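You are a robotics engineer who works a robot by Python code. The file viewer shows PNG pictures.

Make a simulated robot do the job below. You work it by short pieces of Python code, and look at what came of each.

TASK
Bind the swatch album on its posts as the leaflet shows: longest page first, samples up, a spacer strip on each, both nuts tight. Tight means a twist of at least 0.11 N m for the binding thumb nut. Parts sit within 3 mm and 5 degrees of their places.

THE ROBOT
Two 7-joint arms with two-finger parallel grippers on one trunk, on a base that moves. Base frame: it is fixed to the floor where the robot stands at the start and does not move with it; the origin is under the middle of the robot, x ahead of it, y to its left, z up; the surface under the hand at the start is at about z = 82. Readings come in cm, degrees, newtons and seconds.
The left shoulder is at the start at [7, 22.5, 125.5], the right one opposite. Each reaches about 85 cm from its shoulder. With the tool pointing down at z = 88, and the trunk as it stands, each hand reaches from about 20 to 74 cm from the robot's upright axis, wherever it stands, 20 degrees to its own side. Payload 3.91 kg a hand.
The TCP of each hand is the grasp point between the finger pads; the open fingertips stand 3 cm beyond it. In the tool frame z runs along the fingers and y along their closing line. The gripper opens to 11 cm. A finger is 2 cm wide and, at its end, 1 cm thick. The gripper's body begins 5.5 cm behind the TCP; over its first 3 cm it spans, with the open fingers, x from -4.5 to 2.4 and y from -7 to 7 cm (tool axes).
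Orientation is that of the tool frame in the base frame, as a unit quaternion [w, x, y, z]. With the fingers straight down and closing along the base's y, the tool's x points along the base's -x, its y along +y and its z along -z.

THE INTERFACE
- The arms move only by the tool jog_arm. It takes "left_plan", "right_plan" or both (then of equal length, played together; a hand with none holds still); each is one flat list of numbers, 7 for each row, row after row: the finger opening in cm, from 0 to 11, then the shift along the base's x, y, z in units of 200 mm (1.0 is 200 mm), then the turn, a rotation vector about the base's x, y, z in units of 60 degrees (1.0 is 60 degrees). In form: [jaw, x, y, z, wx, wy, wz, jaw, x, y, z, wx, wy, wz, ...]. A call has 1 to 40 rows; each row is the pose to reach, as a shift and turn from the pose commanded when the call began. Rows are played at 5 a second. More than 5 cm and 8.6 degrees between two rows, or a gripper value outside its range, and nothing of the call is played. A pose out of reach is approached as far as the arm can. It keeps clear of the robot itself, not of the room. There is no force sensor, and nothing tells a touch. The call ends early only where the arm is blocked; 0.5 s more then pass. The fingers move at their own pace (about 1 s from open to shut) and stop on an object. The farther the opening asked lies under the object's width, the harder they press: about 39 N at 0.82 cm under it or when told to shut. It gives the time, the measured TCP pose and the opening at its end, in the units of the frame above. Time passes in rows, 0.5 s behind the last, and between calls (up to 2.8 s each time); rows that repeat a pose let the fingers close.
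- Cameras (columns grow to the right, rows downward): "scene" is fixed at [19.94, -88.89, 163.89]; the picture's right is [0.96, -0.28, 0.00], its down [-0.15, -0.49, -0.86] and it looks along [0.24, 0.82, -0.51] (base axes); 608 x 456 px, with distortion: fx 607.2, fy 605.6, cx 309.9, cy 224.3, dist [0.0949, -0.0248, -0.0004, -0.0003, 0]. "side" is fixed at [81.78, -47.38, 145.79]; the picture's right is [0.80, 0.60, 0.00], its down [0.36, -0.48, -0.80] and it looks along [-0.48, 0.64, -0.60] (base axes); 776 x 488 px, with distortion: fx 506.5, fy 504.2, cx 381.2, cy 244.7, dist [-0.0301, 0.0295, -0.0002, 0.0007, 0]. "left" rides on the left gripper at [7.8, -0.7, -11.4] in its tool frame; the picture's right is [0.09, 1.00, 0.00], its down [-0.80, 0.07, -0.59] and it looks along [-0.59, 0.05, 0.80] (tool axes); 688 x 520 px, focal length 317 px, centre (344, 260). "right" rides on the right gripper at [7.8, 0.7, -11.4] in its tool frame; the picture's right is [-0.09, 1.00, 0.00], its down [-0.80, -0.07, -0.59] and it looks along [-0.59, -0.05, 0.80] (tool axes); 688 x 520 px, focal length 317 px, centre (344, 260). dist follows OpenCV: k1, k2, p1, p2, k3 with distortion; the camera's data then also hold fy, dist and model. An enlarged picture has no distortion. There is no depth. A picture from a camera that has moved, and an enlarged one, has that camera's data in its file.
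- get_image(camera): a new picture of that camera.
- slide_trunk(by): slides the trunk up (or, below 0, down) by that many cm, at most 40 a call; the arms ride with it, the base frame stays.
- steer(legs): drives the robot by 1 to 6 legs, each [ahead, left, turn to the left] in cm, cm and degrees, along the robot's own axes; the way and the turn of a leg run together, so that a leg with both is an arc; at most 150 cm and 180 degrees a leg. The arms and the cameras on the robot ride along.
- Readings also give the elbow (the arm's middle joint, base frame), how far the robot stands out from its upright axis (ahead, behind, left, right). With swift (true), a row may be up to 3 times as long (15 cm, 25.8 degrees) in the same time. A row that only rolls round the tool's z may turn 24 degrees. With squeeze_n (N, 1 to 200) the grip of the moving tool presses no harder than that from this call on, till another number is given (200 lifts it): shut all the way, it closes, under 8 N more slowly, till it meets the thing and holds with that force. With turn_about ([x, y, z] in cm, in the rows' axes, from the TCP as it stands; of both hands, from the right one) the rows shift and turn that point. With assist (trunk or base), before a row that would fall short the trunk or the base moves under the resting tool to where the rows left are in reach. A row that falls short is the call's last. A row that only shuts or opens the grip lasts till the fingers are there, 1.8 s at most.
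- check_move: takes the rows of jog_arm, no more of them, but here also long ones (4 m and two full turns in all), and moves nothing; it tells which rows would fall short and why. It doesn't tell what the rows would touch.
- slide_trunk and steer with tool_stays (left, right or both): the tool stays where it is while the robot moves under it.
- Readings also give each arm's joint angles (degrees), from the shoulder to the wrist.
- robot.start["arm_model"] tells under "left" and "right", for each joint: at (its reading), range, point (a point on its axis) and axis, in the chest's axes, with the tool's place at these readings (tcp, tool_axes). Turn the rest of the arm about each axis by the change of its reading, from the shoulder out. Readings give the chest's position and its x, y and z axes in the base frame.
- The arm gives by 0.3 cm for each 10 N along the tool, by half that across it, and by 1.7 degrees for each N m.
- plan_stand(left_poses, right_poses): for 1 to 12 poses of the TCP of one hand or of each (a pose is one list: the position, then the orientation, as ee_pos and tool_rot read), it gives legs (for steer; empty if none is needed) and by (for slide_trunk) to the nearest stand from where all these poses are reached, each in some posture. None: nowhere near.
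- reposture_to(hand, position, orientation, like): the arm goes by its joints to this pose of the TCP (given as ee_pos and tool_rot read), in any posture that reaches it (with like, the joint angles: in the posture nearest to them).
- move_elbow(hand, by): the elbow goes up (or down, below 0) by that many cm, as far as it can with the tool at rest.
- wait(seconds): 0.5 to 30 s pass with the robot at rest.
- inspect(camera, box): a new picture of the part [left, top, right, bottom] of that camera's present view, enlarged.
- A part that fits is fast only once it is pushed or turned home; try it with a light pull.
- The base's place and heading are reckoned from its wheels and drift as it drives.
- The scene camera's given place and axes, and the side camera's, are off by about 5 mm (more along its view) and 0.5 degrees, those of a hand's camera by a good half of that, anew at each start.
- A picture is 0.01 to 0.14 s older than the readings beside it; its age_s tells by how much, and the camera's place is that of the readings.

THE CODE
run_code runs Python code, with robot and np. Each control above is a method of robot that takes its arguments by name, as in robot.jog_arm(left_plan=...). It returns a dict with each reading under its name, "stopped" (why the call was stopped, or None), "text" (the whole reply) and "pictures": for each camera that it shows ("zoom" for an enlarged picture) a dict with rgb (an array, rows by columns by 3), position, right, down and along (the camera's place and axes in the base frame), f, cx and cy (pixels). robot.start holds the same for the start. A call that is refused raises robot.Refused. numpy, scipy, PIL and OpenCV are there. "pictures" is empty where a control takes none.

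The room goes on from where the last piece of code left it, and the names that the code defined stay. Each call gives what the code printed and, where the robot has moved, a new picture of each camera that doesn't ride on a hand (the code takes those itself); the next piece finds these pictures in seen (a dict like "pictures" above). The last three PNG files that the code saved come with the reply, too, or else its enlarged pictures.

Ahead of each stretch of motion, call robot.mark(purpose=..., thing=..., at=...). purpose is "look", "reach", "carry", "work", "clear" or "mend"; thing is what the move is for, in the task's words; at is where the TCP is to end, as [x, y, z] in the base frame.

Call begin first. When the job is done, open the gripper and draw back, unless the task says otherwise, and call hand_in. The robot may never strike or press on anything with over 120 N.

Request:
begin()

```text
The code runs in /workdir/runs/start0.
time: 0.0
left_ee_pos: [35.3, 37.24, 108.55]
left_tool_rot: [0.0, -0.001, 1.0, -0.001]
left_width: 10.97
left_joint angles: [2.3, 130.6, -4.3, 128.2, -61.2, 30.0, 133.8]
left_elbow: [8.4, 45.36, 144.89]
right_ee_pos: [30.64, 2.62, 116.92]
right_tool_rot: [0.0, 0.0, 1.0, -0.001]
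right_width: 11.03
right_joint angles: [154.1, 10.4, -110.7, 120.3, -46.2, 49.6, -151.6]
right_elbow: [20.45, -26.24, 152.13]
trunk travel left (down, up): [-75.0, 19.0]
robot x, y, heading: [0.22, 0.02, -0.1]
stands out: [40.4, 26.5, 53.6, 33.1]
chest position: [0.29, 0.2, 125.54]
chest axes: [[1.0, 0.0, -0.0026], [0.0, 1.0, -0.0017], [0.0026, 0.0017, 1.0]]
at 0 s; pictures: scene, side
```

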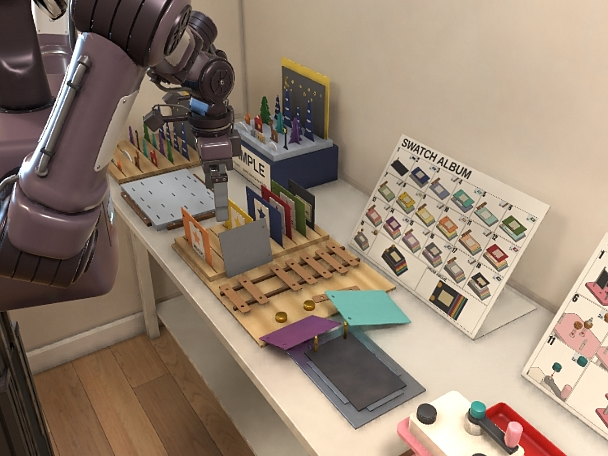

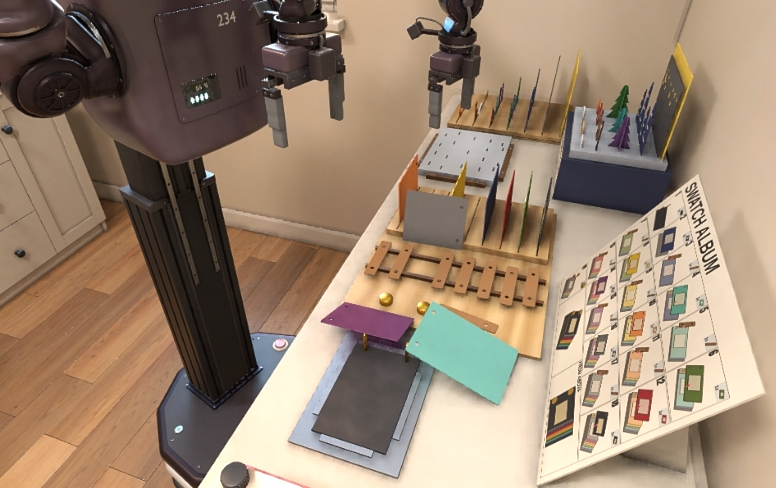

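```python
from PIL import Image
import os
print(os.getcwd())
print(robot.start.keys())
def save(p,name,scale=1):
    im=Image.fromarray(np.asarray(p['rgb']).astype(np.uint8))
    if scale!=1: im=im.resize((int(im.width*scale),int(im.height*scale)),Image.LANCZOS)
    im.save(name); return name
r=robot.inspect(camera='scene',box=[345,125,555,345]); print(r['text']); print(r['pictures'].keys())
p=r['pictures']['zoom']; print({k:(v if k!='rgb' else v.shape) for k,v in p.items()})
save(p,'a.png')
r=robot.inspect(camera='side',box=[530,170,776,488]); save(r['pictures']['zoom'],'b.png')
r=robot.inspect(camera='side',box=[280,140,570,488]); save(r['pictures']['zoom'],'c.png')
print(robot.start['arm_model'])
```

```text
/workdir/runs/start0
dict_keys(['stopped', 'text', 'time', 'left_ee_pos', 'left_tool_rot', 'left_width', 'left_joint angles', 'left_elbow', 'right_ee_pos', 'right_tool_rot', 'right_width', 'right_joint angles', 'right_elbow', 'trunk travel left (down, up)', 'robot x, y, heading', 'stands out', 'chest position', 'chest axes', 'pictures', 'arm_model'])
2.07 times; it has an f, cx and cy of its own
dict_keys(['zoom'])
{'position': array([ 19.94, -88.89, 163.89]), 'right': array([ 0.9589, -0.2836,  0.    ]), 'down': array([-0.1454, -0.4916, -0.8586]), 'along': array([ 0.2435,  0.8233, -0.5127]), 'f': 1254.8, 'cx': 18.0, 'cy': 205.1, 'age_s': 0.046, 'rgb': (454, 608, 3)}
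{'left': {'at': [2.32, 130.63, -4.28, 128.19, -61.17, 29.99, 133.83], 'range': [[-66.0, 170.0], [-23.0, 147.0], [-147.0, 147.0], [2.0, 144.0], [-84.0, 84.0], [-115.0, 115.0], [-172.0, 172.0]], 'point': [[6.67, 15.29, 0.06], [6.67, 22.29, 0.07], [6.42, 29.11, 5.94], [7.83, 45.13, 19.6], [31.88, 34.11, 8.82], [34.51, 36.83, 2.34], [34.54, 36.83, -3.16]], 'axis': [[0.0, -1.0, -0.0017], [0.9991, -0.0001, 0.043], [0.028, -0.7579, -0.6518], [-0.042, 0.6506, -0.7583], [-0.5955, -0.6257, -0.5039], [-0.7231, 0.6908, -0.0033], [-0.0055, -0.0011, 1.0]], 'slides': [False, False, False, False, False, False, False], 'tcp': [34.61, 36.85, -16.66], 'tool_axes': [[-1.0, -0.0023, -0.0056], [-0.0024, 1.0, 0.001], [0.0055, 0.0011, -1.0]]}, 'right': {'at': [154.11, 10.4, -110.69, 120.32, -46.17, 49.6, -151.6], 'range': [[-66.0, 170.0], [-23.0, 147.0], [-147.0, 147.0], [2.0, 144.0], [-84.0, 84.0], [-115.0, 115.0], [-172.0, 172.0]], 'point': [[6.67, -15.71, 0.01], [6.67, -22.71, 0.0], [10.51, -24.35, 7.97], [20.27, -26.33, 26.57], [24.89, -0.46, 15.36], [29.93, 2.27, 10.53], [29.96, 2.28, 5.03]], 'axis': [[0.0, -1.0, -0.0017], [0.9008, 0.0007, -0.4343], [0.4272, -0.182, 0.8857], [-0.815, 0.3467, 0.4643], [0.5664, 0.3073, 0.7647], [-0.4761, 0.8794, -0.0008], [0.0047, 0.0016, -1.0]], 'slides': [False, False, False, False, False, False, False], 'tcp': [30.02, 2.3, -8.47], 'tool_axes': [[-1.0, -0.0005, -0.0047], [-0.0005, 1.0, 0.0016], [0.0047, 0.0016, -1.0]]}}
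at 0 s; pictures: a.png, b.png, c.png
```

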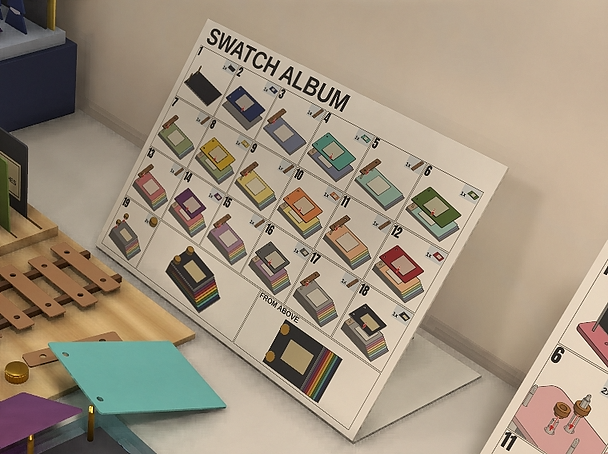

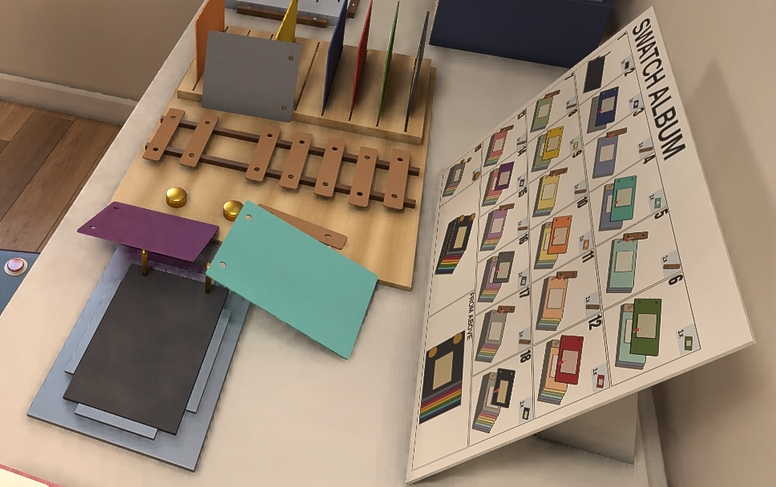

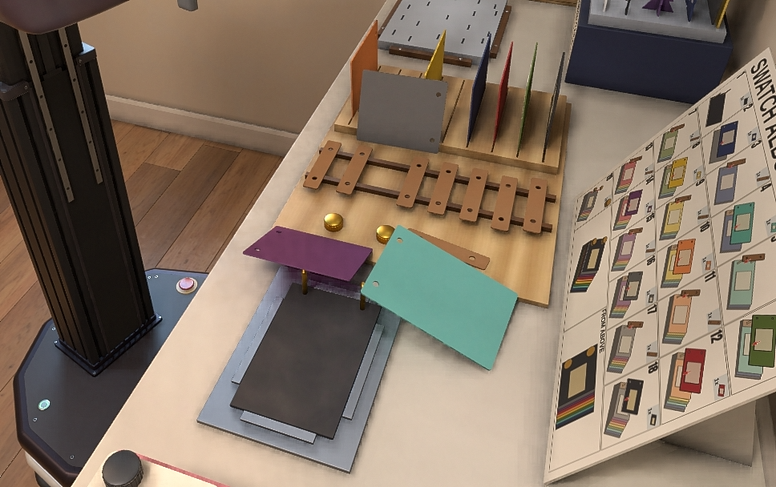

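```python
def insp(cam,box,name,scale=1):
    r=robot.inspect(camera=cam,box=box); p=r['pictures']['zoom']; save(p,name,scale); return p
p1=insp('scene',[235,260,435,410],'a.png',1.6)
p2=insp('side',[305,270,535,415],'b.png',1.4)
p3=insp('scene',[165,165,365,315],'c.png',1.6)
```

```text
at 0 s; pictures: a.png, b.png, c.png
```

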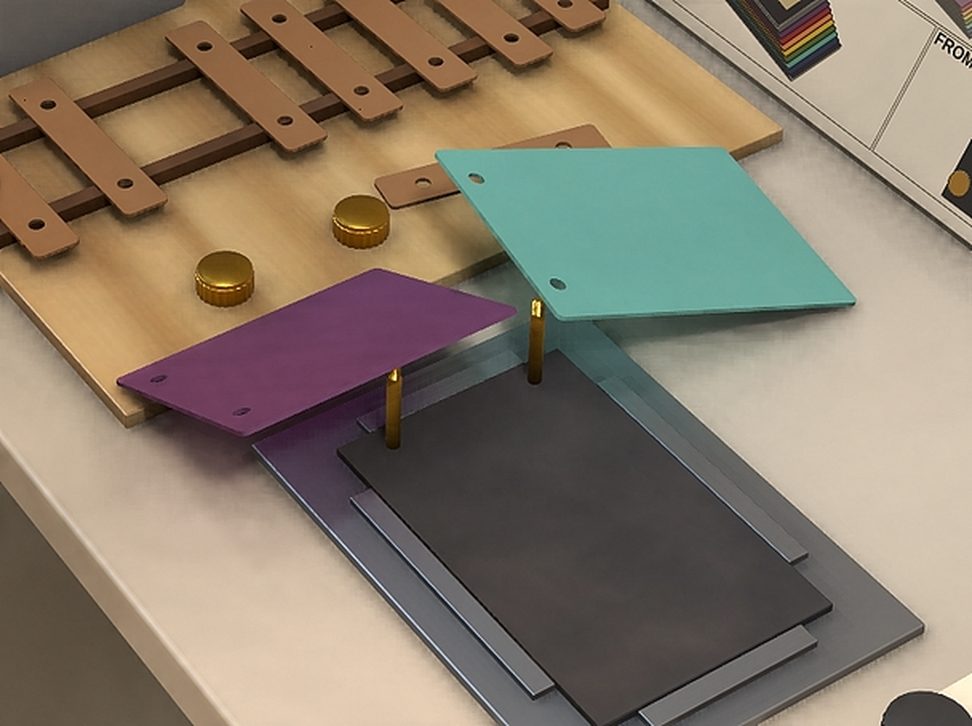

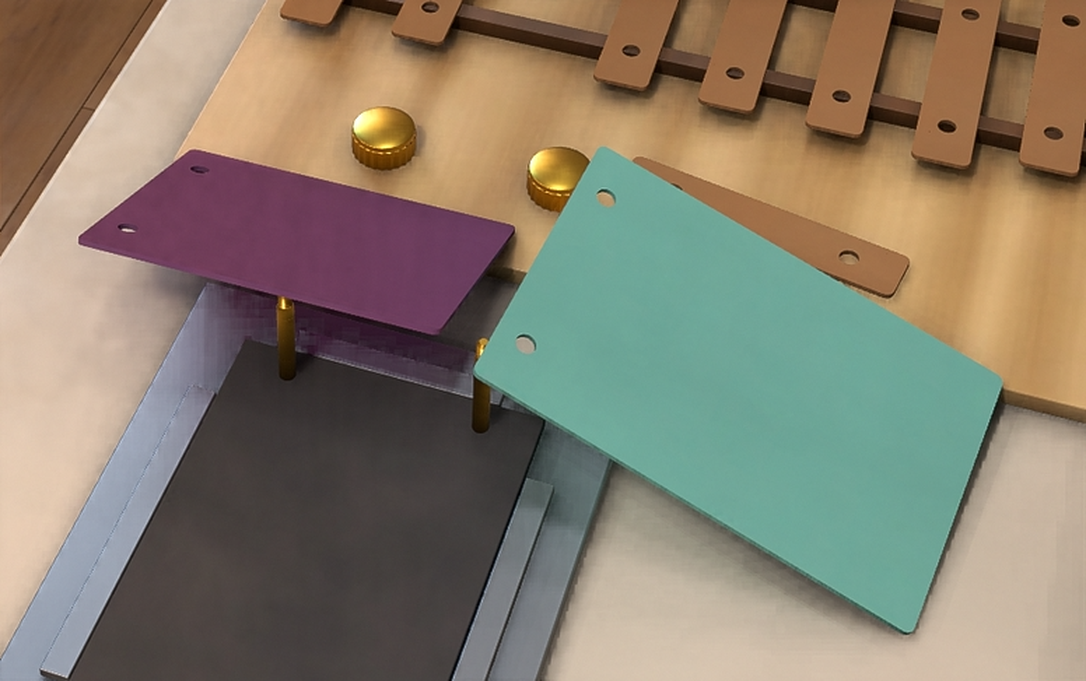

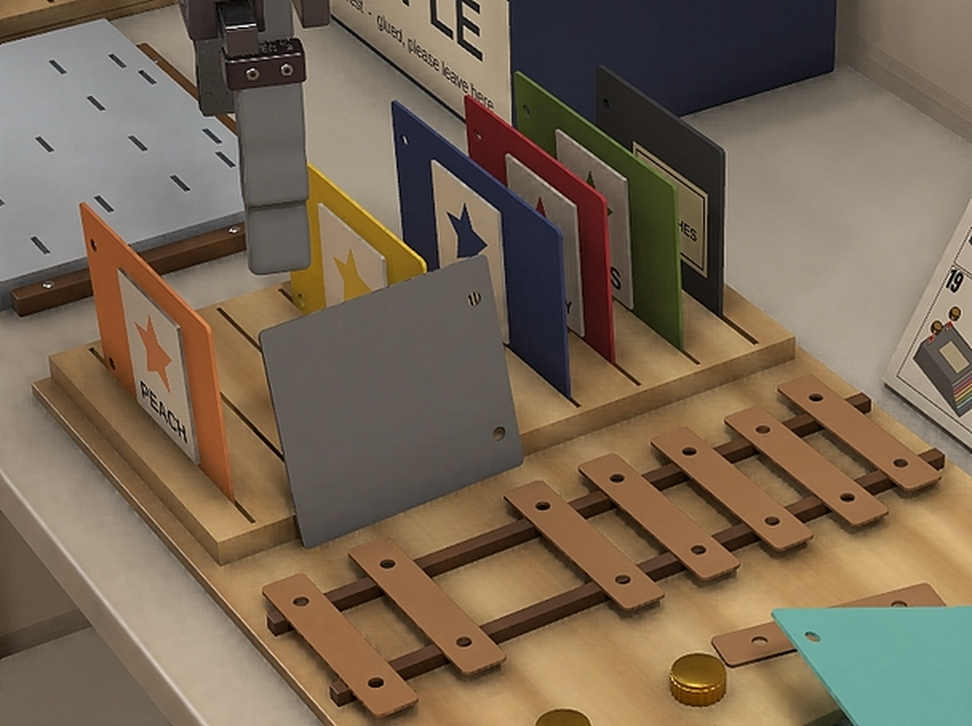

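```python
p1=insp('scene',[365,140,475,225],'a.png',1.8)
p2=insp('scene',[440,175,550,260],'b.png',1.8)
p3=insp('scene',[350,215,520,340],'c.png',1.8)
```

```text
at 0 s; pictures: a.png, b.png, c.png
```

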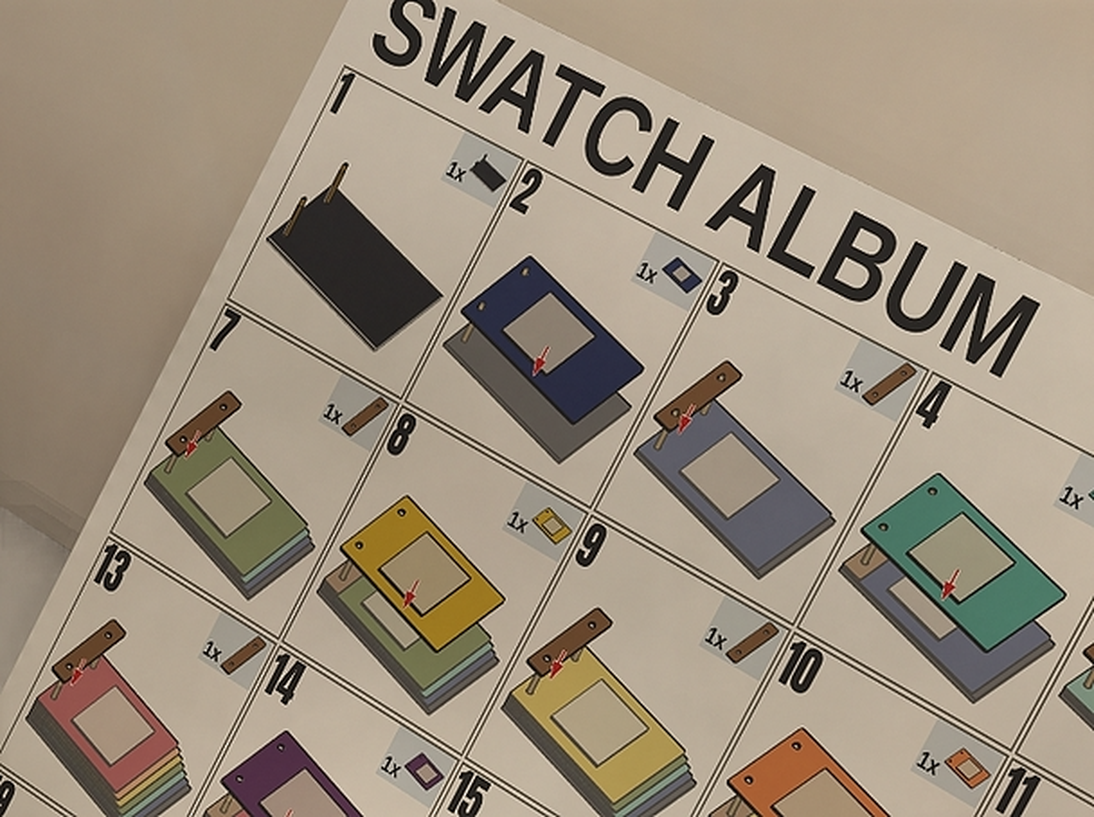

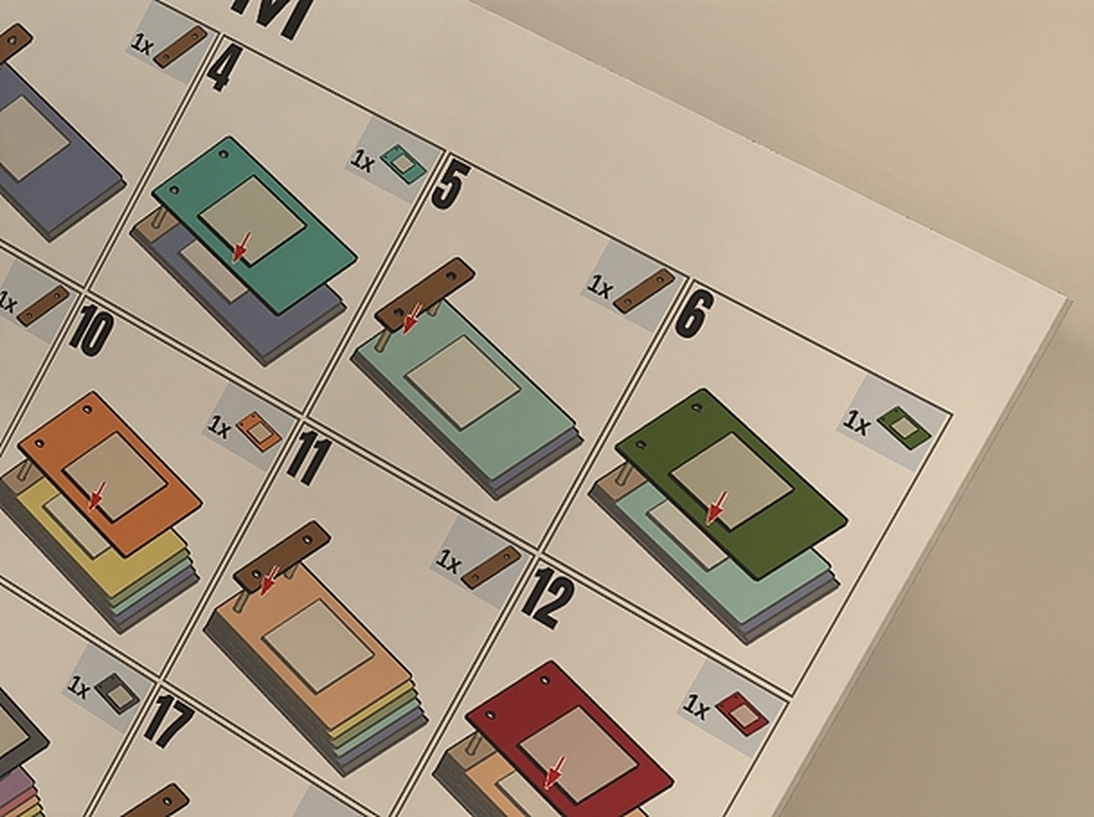

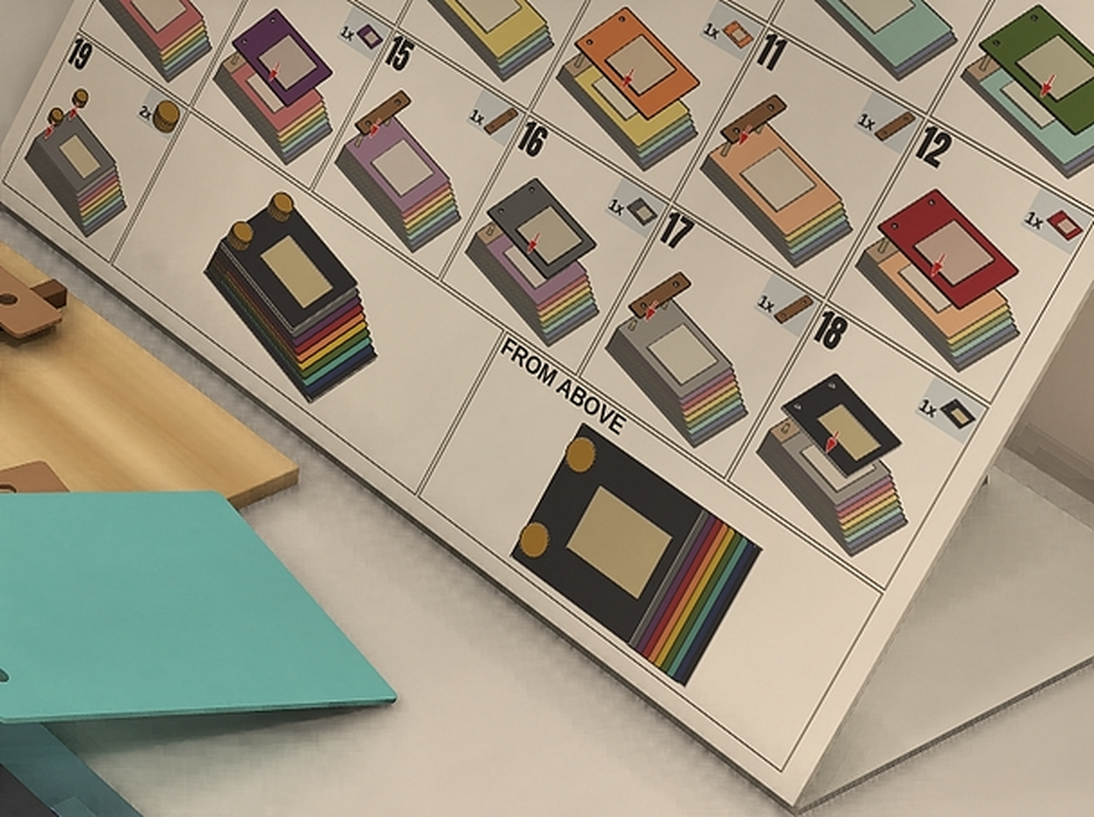

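```python
pl=robot.get_image(camera='left')['pictures']['left']; pr=robot.get_image(camera='right')['pictures']['right']
save(pl,'a.png',1.5); save(pr,'b.png',1.5)
for p in (pl,pr): print({k:(v if k!='rgb' else v.shape) for k,v in p.items()})
print({k:(v if k!='rgb' else v.shape) for k,v in robot.start['pictures']['scene'].items()})
```

```text
{'position': array([ 27.43,  36.52, 119.83]), 'right': array([-0.0918,  0.9958, -0.0031]), 'down': array([0.8008, 0.0757, 0.5942]), 'along': array([ 0.5919,  0.0521, -0.8043]), 'f': 317.1, 'cx': 344.0, 'cy': 260.0, 'age_s': 0.023, 'rgb': (520, 688, 3)}
{'position': array([ 22.96,   3.44, 128.25]), 'right': array([ 0.0891,  0.9961, -0.0014]), 'down': array([ 0.8011, -0.0709,  0.5943]), 'along': array([ 0.5918, -0.0542, -0.8043]), 'f': 317.1, 'cx': 344.0, 'cy': 260.0, 'age_s': 0.032, 'rgb': (520, 688, 3)}
{'position': array([ 19.94, -88.89, 163.89]), 'right': array([ 0.9589, -0.2836,  0.    ]), 'down': array([-0.1454, -0.4916, -0.8586]), 'along': array([ 0.2435,  0.8233, -0.5127]), 'f': 607.2, 'cx': 309.9, 'cy': 224.3, 'fy': 605.6, 'dist': array([ 0.0949, -0.0248, -0.0004, -0.0003,  0.    ]), 'model': 'radial', 'age_s': 0.046, 'rgb': (456, 608, 3)}
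at 0 s; pictures: a.png, b.png
```

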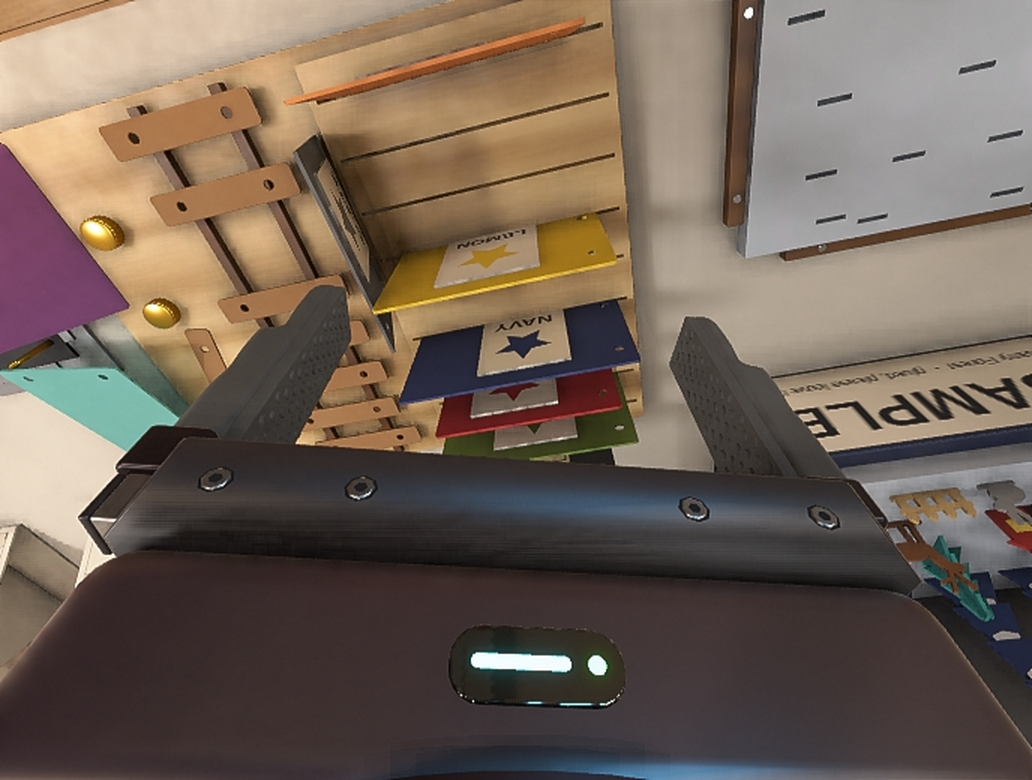

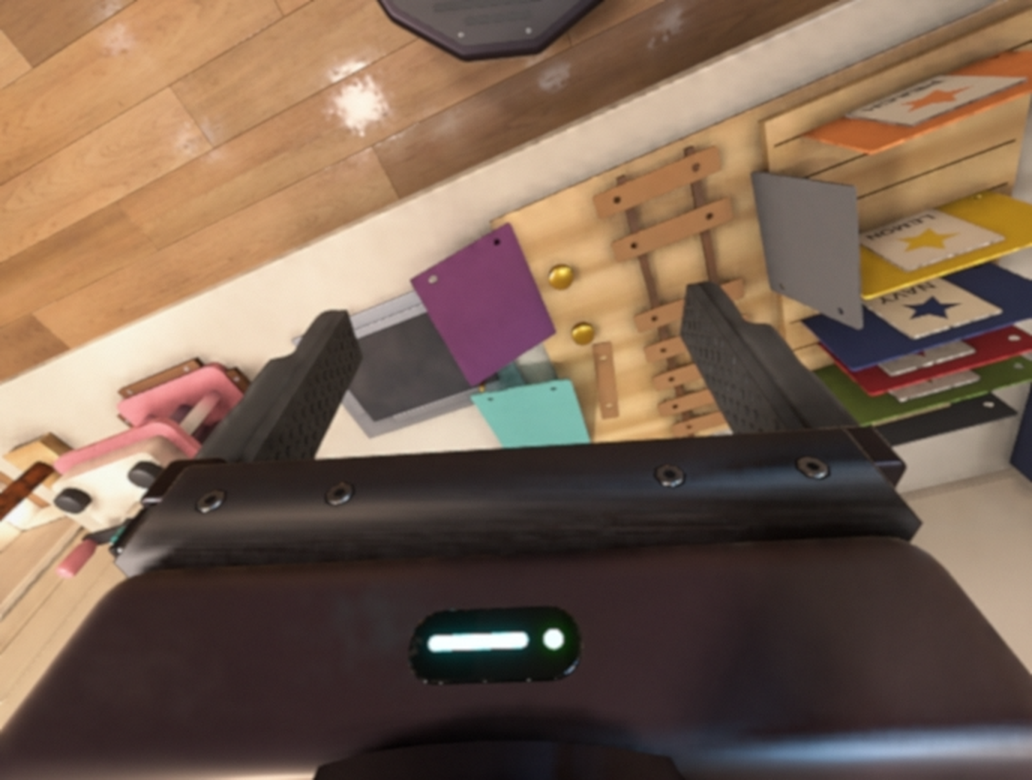

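```python
import cv2, pickle, json
from scipy.spatial.transform import Rotation as Rot
from scipy.optimize import least_squares
np.set_printoptions(precision=2,suppress=True,linewidth=170)
def camR(p): return np.array([p['right'],p['down'],p['along']],float)
def Kd(p):
    K=np.array([[p['f'],0,p['cx']],[0,p.get('fy',p['f']),p['cy']],[0,0,1.]])
    return K,np.array(p.get('dist',np.zeros(5)),float)
def ray(p,uv):
    K,d=Kd(p); n=cv2.undistortPoints(np.array([[uv]],float),K,d)[0,0]
    v=camR(p).T@np.array([n[0],n[1],1.]); return np.array(p['position'],float),v/np.linalg.norm(v)
def proj(p,X):
    X=np.atleast_2d(np.array(X,float)); K,d=Kd(p)
    c=(X-np.array(p['position']))@camR(p).T
    return cv2.projectPoints(c,np.zeros(3),np.zeros(3),K,d)[0][:,0]
def onz(p,uv,z):
    o,v=ray(p,uv); return o+v*(z-o[2])/v[2]
def tri(obs):
    A=np.zeros((3,3));b=np.zeros(3);rs=[ray(p,uv) for p,uv in obs]
    for o,v in rs:
        M=np.eye(3)-np.outer(v,v);A+=M;b+=M@o
    X=np.linalg.solve(A,b)
    return X,[float(np.linalg.norm(np.cross(X-o,v))) for o,v in rs]
Z={}
def zoom(key,cam,box):
    p=robot.inspect(camera=cam,box=box)['pictures']['zoom']; p['cam']=cam; Z[key]=p; return p
def show(p,name,scale=1.5,grid=50,pts=None,crop=None,lines=None):
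    im=np.ascontiguousarray(np.asarray(p['rgb']).astype(np.uint8)); x0=y0=0
    if crop is not None:
        x0,y0,x1,y1=crop; im=im[y0:y1,x0:x1]
    im=cv2.resize(im,None,fx=scale,fy=scale,interpolation=cv2.INTER_CUBIC)
    T=lambda u,v:(int(round(((u-x0+.5)*scale-.5)*16)),int(round(((v-y0+.5)*scale-.5)*16)))
    if grid:
        H,W=im.shape[:2]
        for u in range((x0//grid+1)*grid,x0+int(W/scale),grid):
            x=T(u,0)[0]//16; cv2.line(im,(x,0),(x,8),(255,0,0),1); cv2.putText(im,str(u),(x-12,20),0,.4,(255,0,0),1)
        for v in range((y0//grid+1)*grid,y0+int(H/scale),grid):
            y=T(0,v)[1]//16; cv2.line(im,(0,y),(8,y),(255,0,0),1); cv2.putText(im,str(v),(10,y+4),0,.4,(255,0,0),1)
    if lines is not None:
        for L in lines:
            for a,b in zip(L[:-1],L[1:]): cv2.line(im,T(*a),T(*b),(0,255,0),1,cv2.LINE_AA,4)
    if pts is not None:
        for q in pts: cv2.circle(im,T(*q),40,(255,0,255),1,cv2.LINE_AA,4)
    Image.fromarray(im).save(name)
zoom('r0','right',[215,120,435,300]); zoom('r1','right',[380,60,600,280]); zoom('l0','left',[0,40,280,320])
show(Z['r0'],'a.png');show(Z['r1'],'b.png');show(Z['l0'],'c.png')
```

```text
at 0 s; pictures: a.png, b.png, c.png
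```

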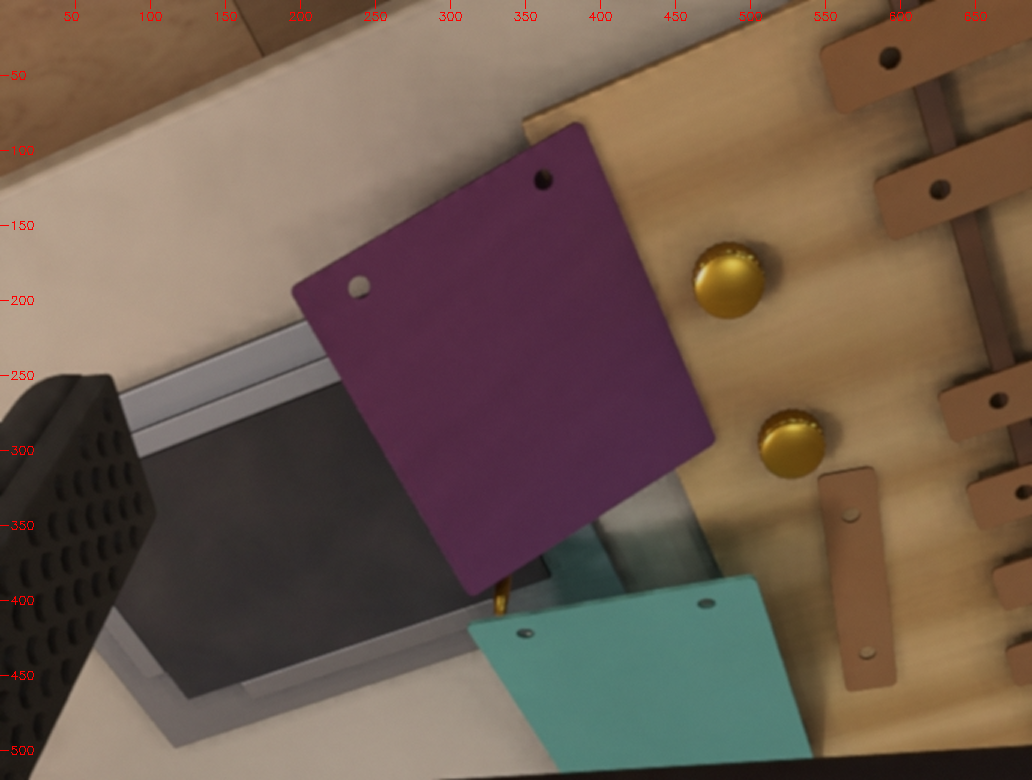

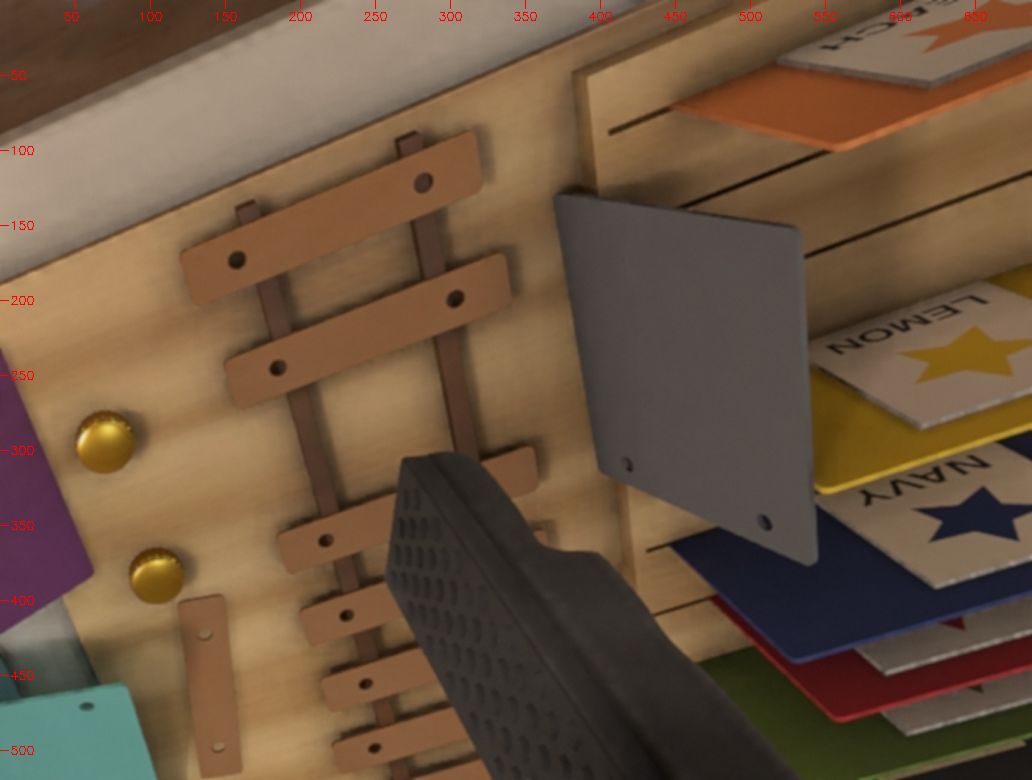

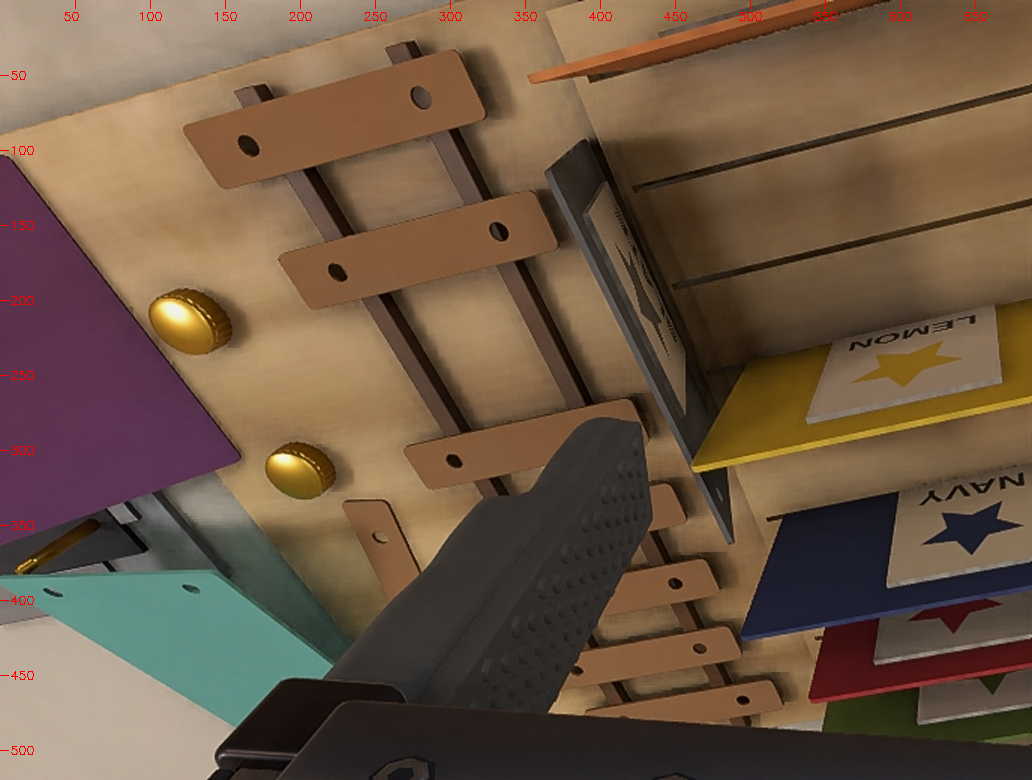

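```python
zoom('s0','scene',[235,260,435,410]); zoom('s1','scene',[165,165,365,315]); zoom('d0','side',[305,270,535,415]); zoom('d1','side',[350,150,570,320]); zoom('d2','side',[270,330,470,488])
show(Z['d1'],'a.png');show(Z['d2'],'b.png');show(Z['s1'],'c.png')
```

```text
at 0 s; pictures: a.png, b.png, c.png
```

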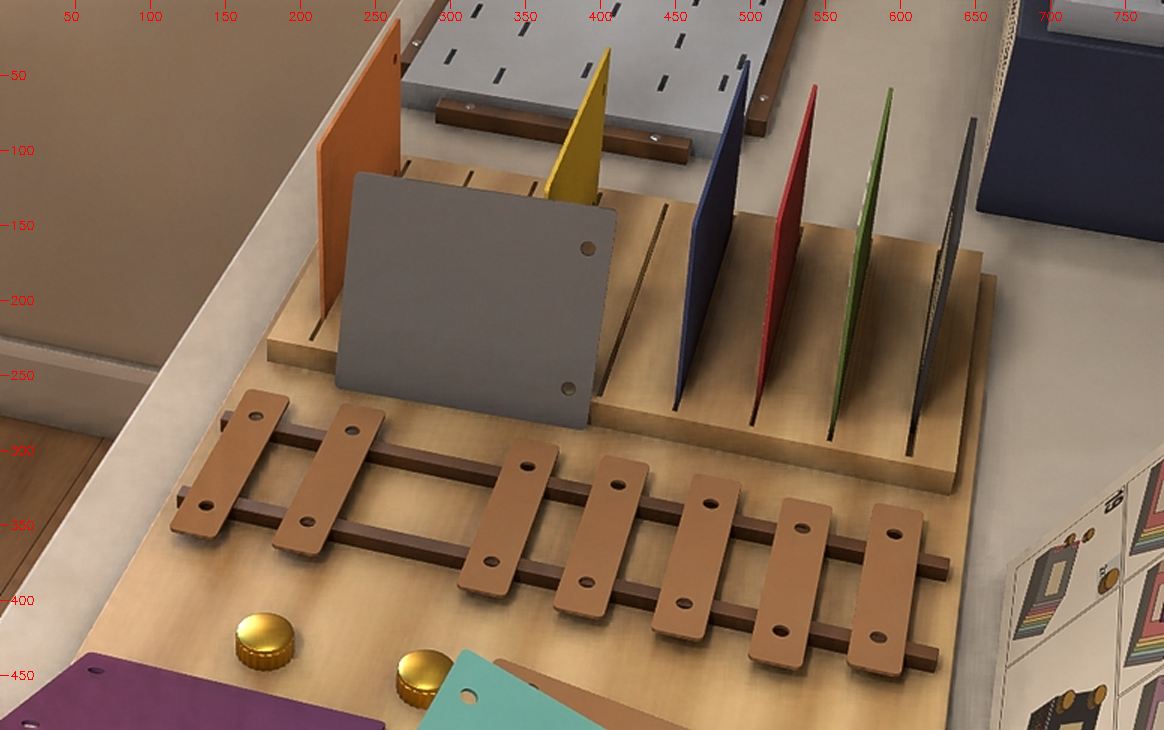

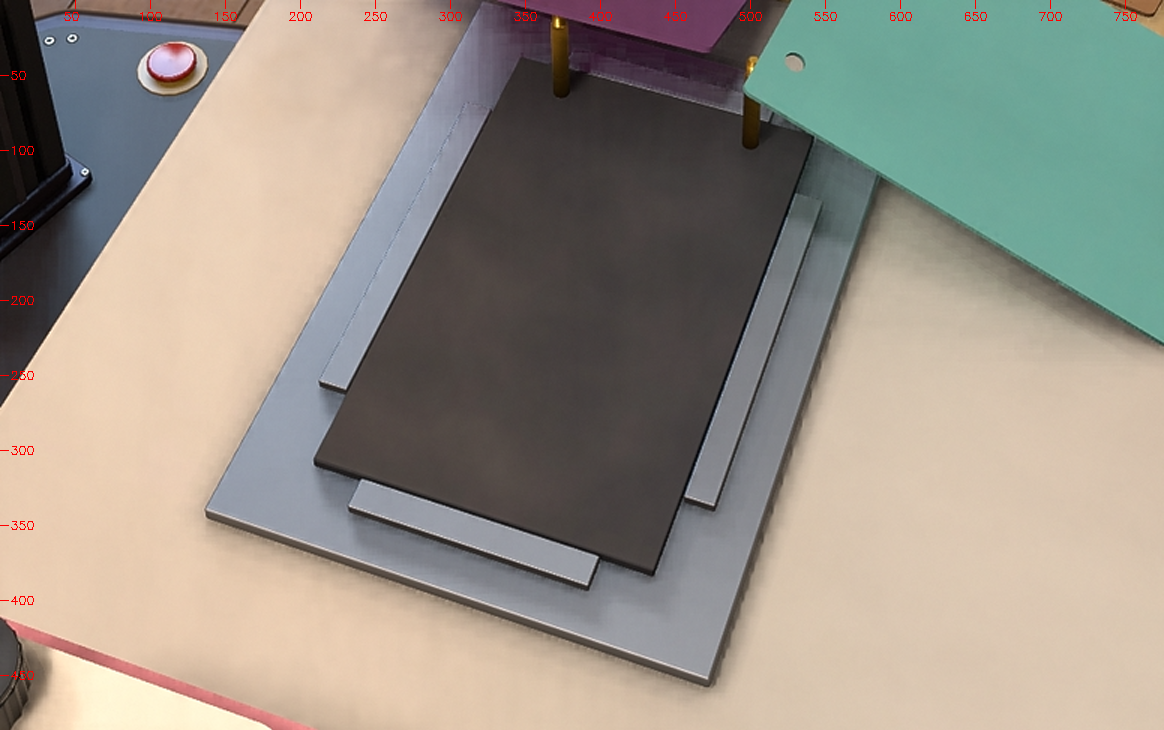

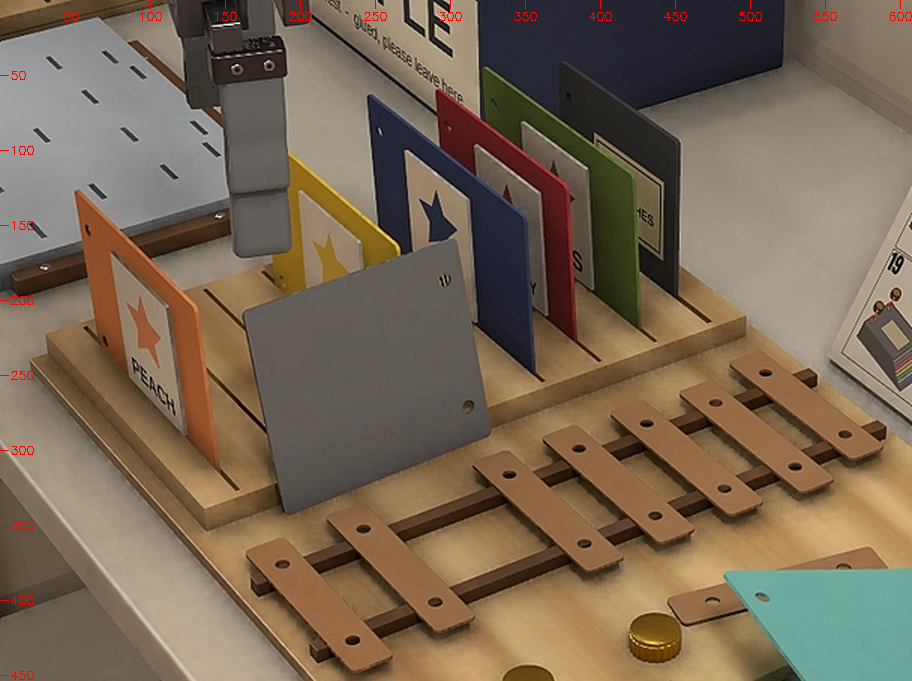

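```python
def U(x,y,s=1.5): return ((x+.5)/s-.5,(y+.5)/s-.5)
OB=[]
def add(key,s,**pts):
    for n,xy in pts.items(): OB.append((key,n,U(*xy,s)))
add('s1',1.5,S1b=(282,564),S1a=(352,640),S2b=(363,529),S2a=(435,602),S3b=(509,474),S3a=(584,543),S4b=(579,448),S4a=(655,516),S5b=(646,423),S5a=(724,489),S6b=(715,402),S6a=(795,466),S7b=(765,373),S7a=(845,434),Gt=(445,280),Gb=(468,407),L1=(712,601),T2=(762,597))
add('d1',1.5,S1b=(256,416),S1a=(206,506),S2b=(352,430),S2a=(307,521),S3b=(528,466),S3a=(491,562),S4b=(618,485),S4a=(587,582),S5b=(710,504),S5a=(684,604),S6b=(802,528),S6a=(781,631),S7b=(894,534),S7a=(878,637),Gt=(588,248),Gb=(568,388),T2=(469,696),P2=(96,670))
add('r1',1.5,S1a=(237,260),S1b=(423,182),S2a=(278,368),S2b=(456,298),S3a=(326,541),S4a=(347,616),S5a=(366,684),S6a=(375,748),Gb=(627,464),Gt=(765,522))
add('r0',1.5,P2=(543,179),P1=(359,287),T2=(706,603),T1=(525,633),L1=(851,514),L2=(868,652),bk3=(189,698))
add('l0',1.5,S1a=(249,145),S1b=(421,97),S2a=(337,272),S2b=(499,231),S3a=(454,461),S5b=(675,583),S6b=(699,648),S7b=(743,700),T2=(191,589),T1=(53,593),L1=(380,537))
add('s0',1.6,P2=(158,379),P1=(241,411),T1=(557,284),pAb=(393,444),pBb=(535,379),pBt=(537,300),bk3=(832,605),bk1=(338,449),bk2=(559,350),tc1=(436,150),tc2=(553,321),tc3=(857,302),tc4=(724,147),pc1=(116,381),pc2=(245,435),pc3=(520,310),pc4=(377,267),nut1=(224,270),nut2=(361,214))
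add('d0',1.4,P1=(127,228),T1=(526,344),L2=(849,257),pAb=(288,374),pBb=(481,427),pBt=(483,341),bk1=(247,339),bk2=(546,422),tc1=(600,145),tc2=(473,372),tc3=(912,634),tc4=(1004,379),pc1=(191,149),pc2=(77,241),pc3=(438,332),pc4=(517,227),nut1=(384,129))
add('d1',1.5,nut2=(426,672))
add('d2',1.5,bk3=(655,571))
cams=['scene','side','left','right']
CORR={c:np.zeros(6) for c in cams}
def corrected(p,d=None):
    # d: camera-frame correction (rotvec deg, shift cm)
    if d is None: d=CORR[p['cam']]
    R=camR(p); R2=Rot.from_rotvec(np.radians(d[:3])).as_matrix()@R
    q=dict(p); q['right'],q['down'],q['along']=R2; q['position']=np.array(p['position'])+R.T@d[3:]; return q
def BA(OB,extra=None):
    names=sorted({n for _,n,_ in OB}); names=[n for n in names if len({k for k,m,_ in OB if m==n})>1]
    ob=[o for o in OB if o[1] in names]
    X0=np.array([tri([(corrected(Z[k]),uv) for k,m,uv in ob if m==n])[0] for n in names])
    sig={'scene':[.3,.3,.3,.35,.35,.7],'side':[.3,.3,.3,.35,.35,.7],'left':[.2,.2,.2,.2,.2,.3],'right':[.2,.2,.2,.2,.2,.3]}
    def f(x):
        d={c:x[6*i:6*i+6] for i,c in enumerate(cams)}; X=dict(zip(names,x[24:].reshape(-1,3)))
        P={k:corrected(Z[k],d[Z[k]['cam']]) for k in {o[0] for o in ob}}
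        r=[(proj(P[k],X[n])[0]-uv)/0.8 for k,n,uv in ob]
        r+=[d[c]/sig[c] for c in cams]
        if extra: r+=extra(X)
        return np.concatenate(r)
    s=least_squares(f,np.r_[np.concatenate([CORR[c] for c in cams]),X0.ravel()],loss='soft_l1',f_scale=2)
    res=f(s.x)[:2*len(ob)].reshape(-1,2)*.8
    print('rms',np.sqrt((res**2).mean()),[(o[0],o[1],r.round(1)) for o,r in zip(ob,res) if np.linalg.norm(r)>2])
    return {c:s.x[6*i:6*i+6] for i,c in enumerate(cams)},dict(zip(names,s.x[24:].reshape(-1,3)))
CORR,X=BA(OB)
print(CORR)
for n,v in X.items(): print(n,v)
for a,b in [('S%da'%i,'S%db'%i) for i in range(1,8)]+[('pAb','pBb'),('T1','T2'),('P1','P2'),('Gt','Gb'),('L1','L2'),('tc1','tc2'),('tc2','tc3'),('pc1','pc2'),('pc2','pc3'),('bk1','bk2'),('bk2','bk3')]:
    d=X[b]-X[a]; print(a,b,np.linalg.norm(d).round(2),np.degrees(np.arctan2(d[1],d[0])).round(1))
```

```text
rms 0.17793070731939212 []
{'scene': array([-0.01, -0.1 ,  0.45,  0.06, -0.12, -0.36]), 'side': array([-0.08, -0.12, -0.22, -0.34,  0.01,  0.26]), 'left': array([-0.02, -0.15, -0.05, -0.  ,  0.03,  0.09]), 'right': array([-0.06, -0.04,  0.15,  0.06, -0.  ,  0.05])}
Gb [44.45 27.45 84.97]
Gt [43.83 29.2  91.69]
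L1 [52.47 10.66 83.14]
L2 [59.4  11.52 83.1 ]
P1 [40.04 -5.75 86.94]
P2 [38.09  0.26 83.97]
S1a [35.25 11.37 83.93]
S1b [33.11 18.   83.96]
S2a [39.54 13.14 83.97]
S2b [37.39 19.79 83.97]
S3a [47.52 15.7  83.96]
S3b [45.38 22.37 83.97]
S4a [51.51 17.   83.94]
S4b [49.37 23.6  83.99]
S5a [55.48 18.28 83.91]
S5b [53.31 24.9  83.95]
S6a [59.52 19.16 83.93]
S6b [57.34 25.76 83.99]
S7a [62.93 21.16 83.98]
S7b [60.78 27.83 83.95]
T1 [54.15 -2.1  87.13]
T2 [52.93  4.74 87.68]
bk1 [44.24 -4.56 82.97]
bk2 [54.67 -1.34 82.9 ]
bk3 [ 59.71 -17.54  82.82]
nut1 [42.31  6.21 83.92]
nut2 [48.94  8.29 83.91]
pAb [46.4  -4.97 83.02]
pBb [53.07 -2.91 83.03]
pBt [52.99 -2.89 87.2 ]
pc1 [36.6   1.5  83.19]
pc2 [39.67 -7.84 87.74]
pc3 [51.89 -3.91 87.78]
pc4 [48.87  5.57 83.12]
tc1 [51.64  6.33 88.23]
tc2 [53.32 -3.93 86.87]
tc3 [68.24 -1.09 82.18]
tc4 [66.38  9.44 83.15]
S1a S1b 6.97 107.9
S2a S2b 6.99 107.9
S3a S3b 7.01 107.8
S4a S4b 6.94 107.9
S5a S5b 6.97 108.1
S6a S6b 6.95 108.2
S7a S7b 7.01 107.9
pAb pBb 6.98 17.1
T1 T2 6.97 100.1
P1 P2 6.99 107.9
Gt Gb 6.97 -70.5
L1 L2 6.98 7.1
tc1 tc2 10.48 -80.7
tc2 tc3 15.89 10.8
pc1 pc2 10.84 -71.8
pc2 pc3 12.84 17.8
bk1 bk2 10.91 17.2
bk2 bk3 16.97 -72.7
at 0 s; pictures: none, as the robot has not moved
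```

```python
TH=np.radians(17.8); eu=np.array([np.cos(TH),np.sin(TH),0]); ev=np.array([-np.sin(TH),np.cos(TH),0]); ez=np.array([0,0,1.])
RT=np.array([eu,ev,ez]).T
toT=lambda P:np.array(P,float)@RT
frT=lambda P:np.array(P,float)@RT.T
for n,v in X.items(): print(n,toT(v))
zoom('g1','side',[215,0,395,160]); zoom('g2','side',[380,0,520,140]); zoom('g3','scene',[110,0,290,230])
show(Z['g1'],'a.png');show(Z['g2'],'b.png');show(Z['g3'],'c.png',2)
```

```text
Gb [50.72 12.55 84.97]
Gt [50.66 14.4  91.69]
L1 [53.22 -5.89 83.14]
L2 [60.08 -7.2  83.1 ]
P1 [ 36.37 -17.72  86.94]
P2 [ 36.35 -11.39  83.97]
S1a [37.04  0.05 83.93]
S1b [37.02  7.02 83.96]
S2a [41.67  0.42 83.97]
S2b [41.65  7.42 83.97]
S3a [50.04  0.42 83.96]
S3b [50.05  7.43 83.97]
S4a [54.24  0.44 83.94]
S4b [54.22  7.38 83.99]
S5a [58.41  0.45 83.91]
S5b [58.37  7.41 83.95]
S6a [62.53  0.05 83.93]
S6b [62.47  7.   83.99]
S7a [66.39  0.91 83.98]
S7b [66.37  7.92 83.95]
T1 [ 50.92 -18.55  87.13]
T2 [ 51.85 -11.66  87.68]
bk1 [ 40.73 -17.86  82.97]
bk2 [ 51.64 -17.98  82.9 ]
bk3 [ 51.48 -34.96  82.82]
nut1 [42.18 -7.03 83.92]
nut2 [49.13 -7.07 83.91]
pAb [ 42.66 -18.92  83.02]
pBb [ 49.64 -19.    83.03]
pBt [ 49.57 -18.95  87.2 ]
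pc1 [35.31 -9.76 83.19]
pc2 [ 35.37 -19.59  87.74]
pc3 [ 48.21 -19.58  87.78]
pc4 [48.23 -9.64 83.12]
tc1 [51.11 -9.76 88.23]
tc2 [ 49.57 -20.04  86.87]
tc3 [ 64.64 -21.9   82.18]
tc4 [ 66.09 -11.3   83.15]
at 0 s; pictures: a.png, b.png, c.png
```

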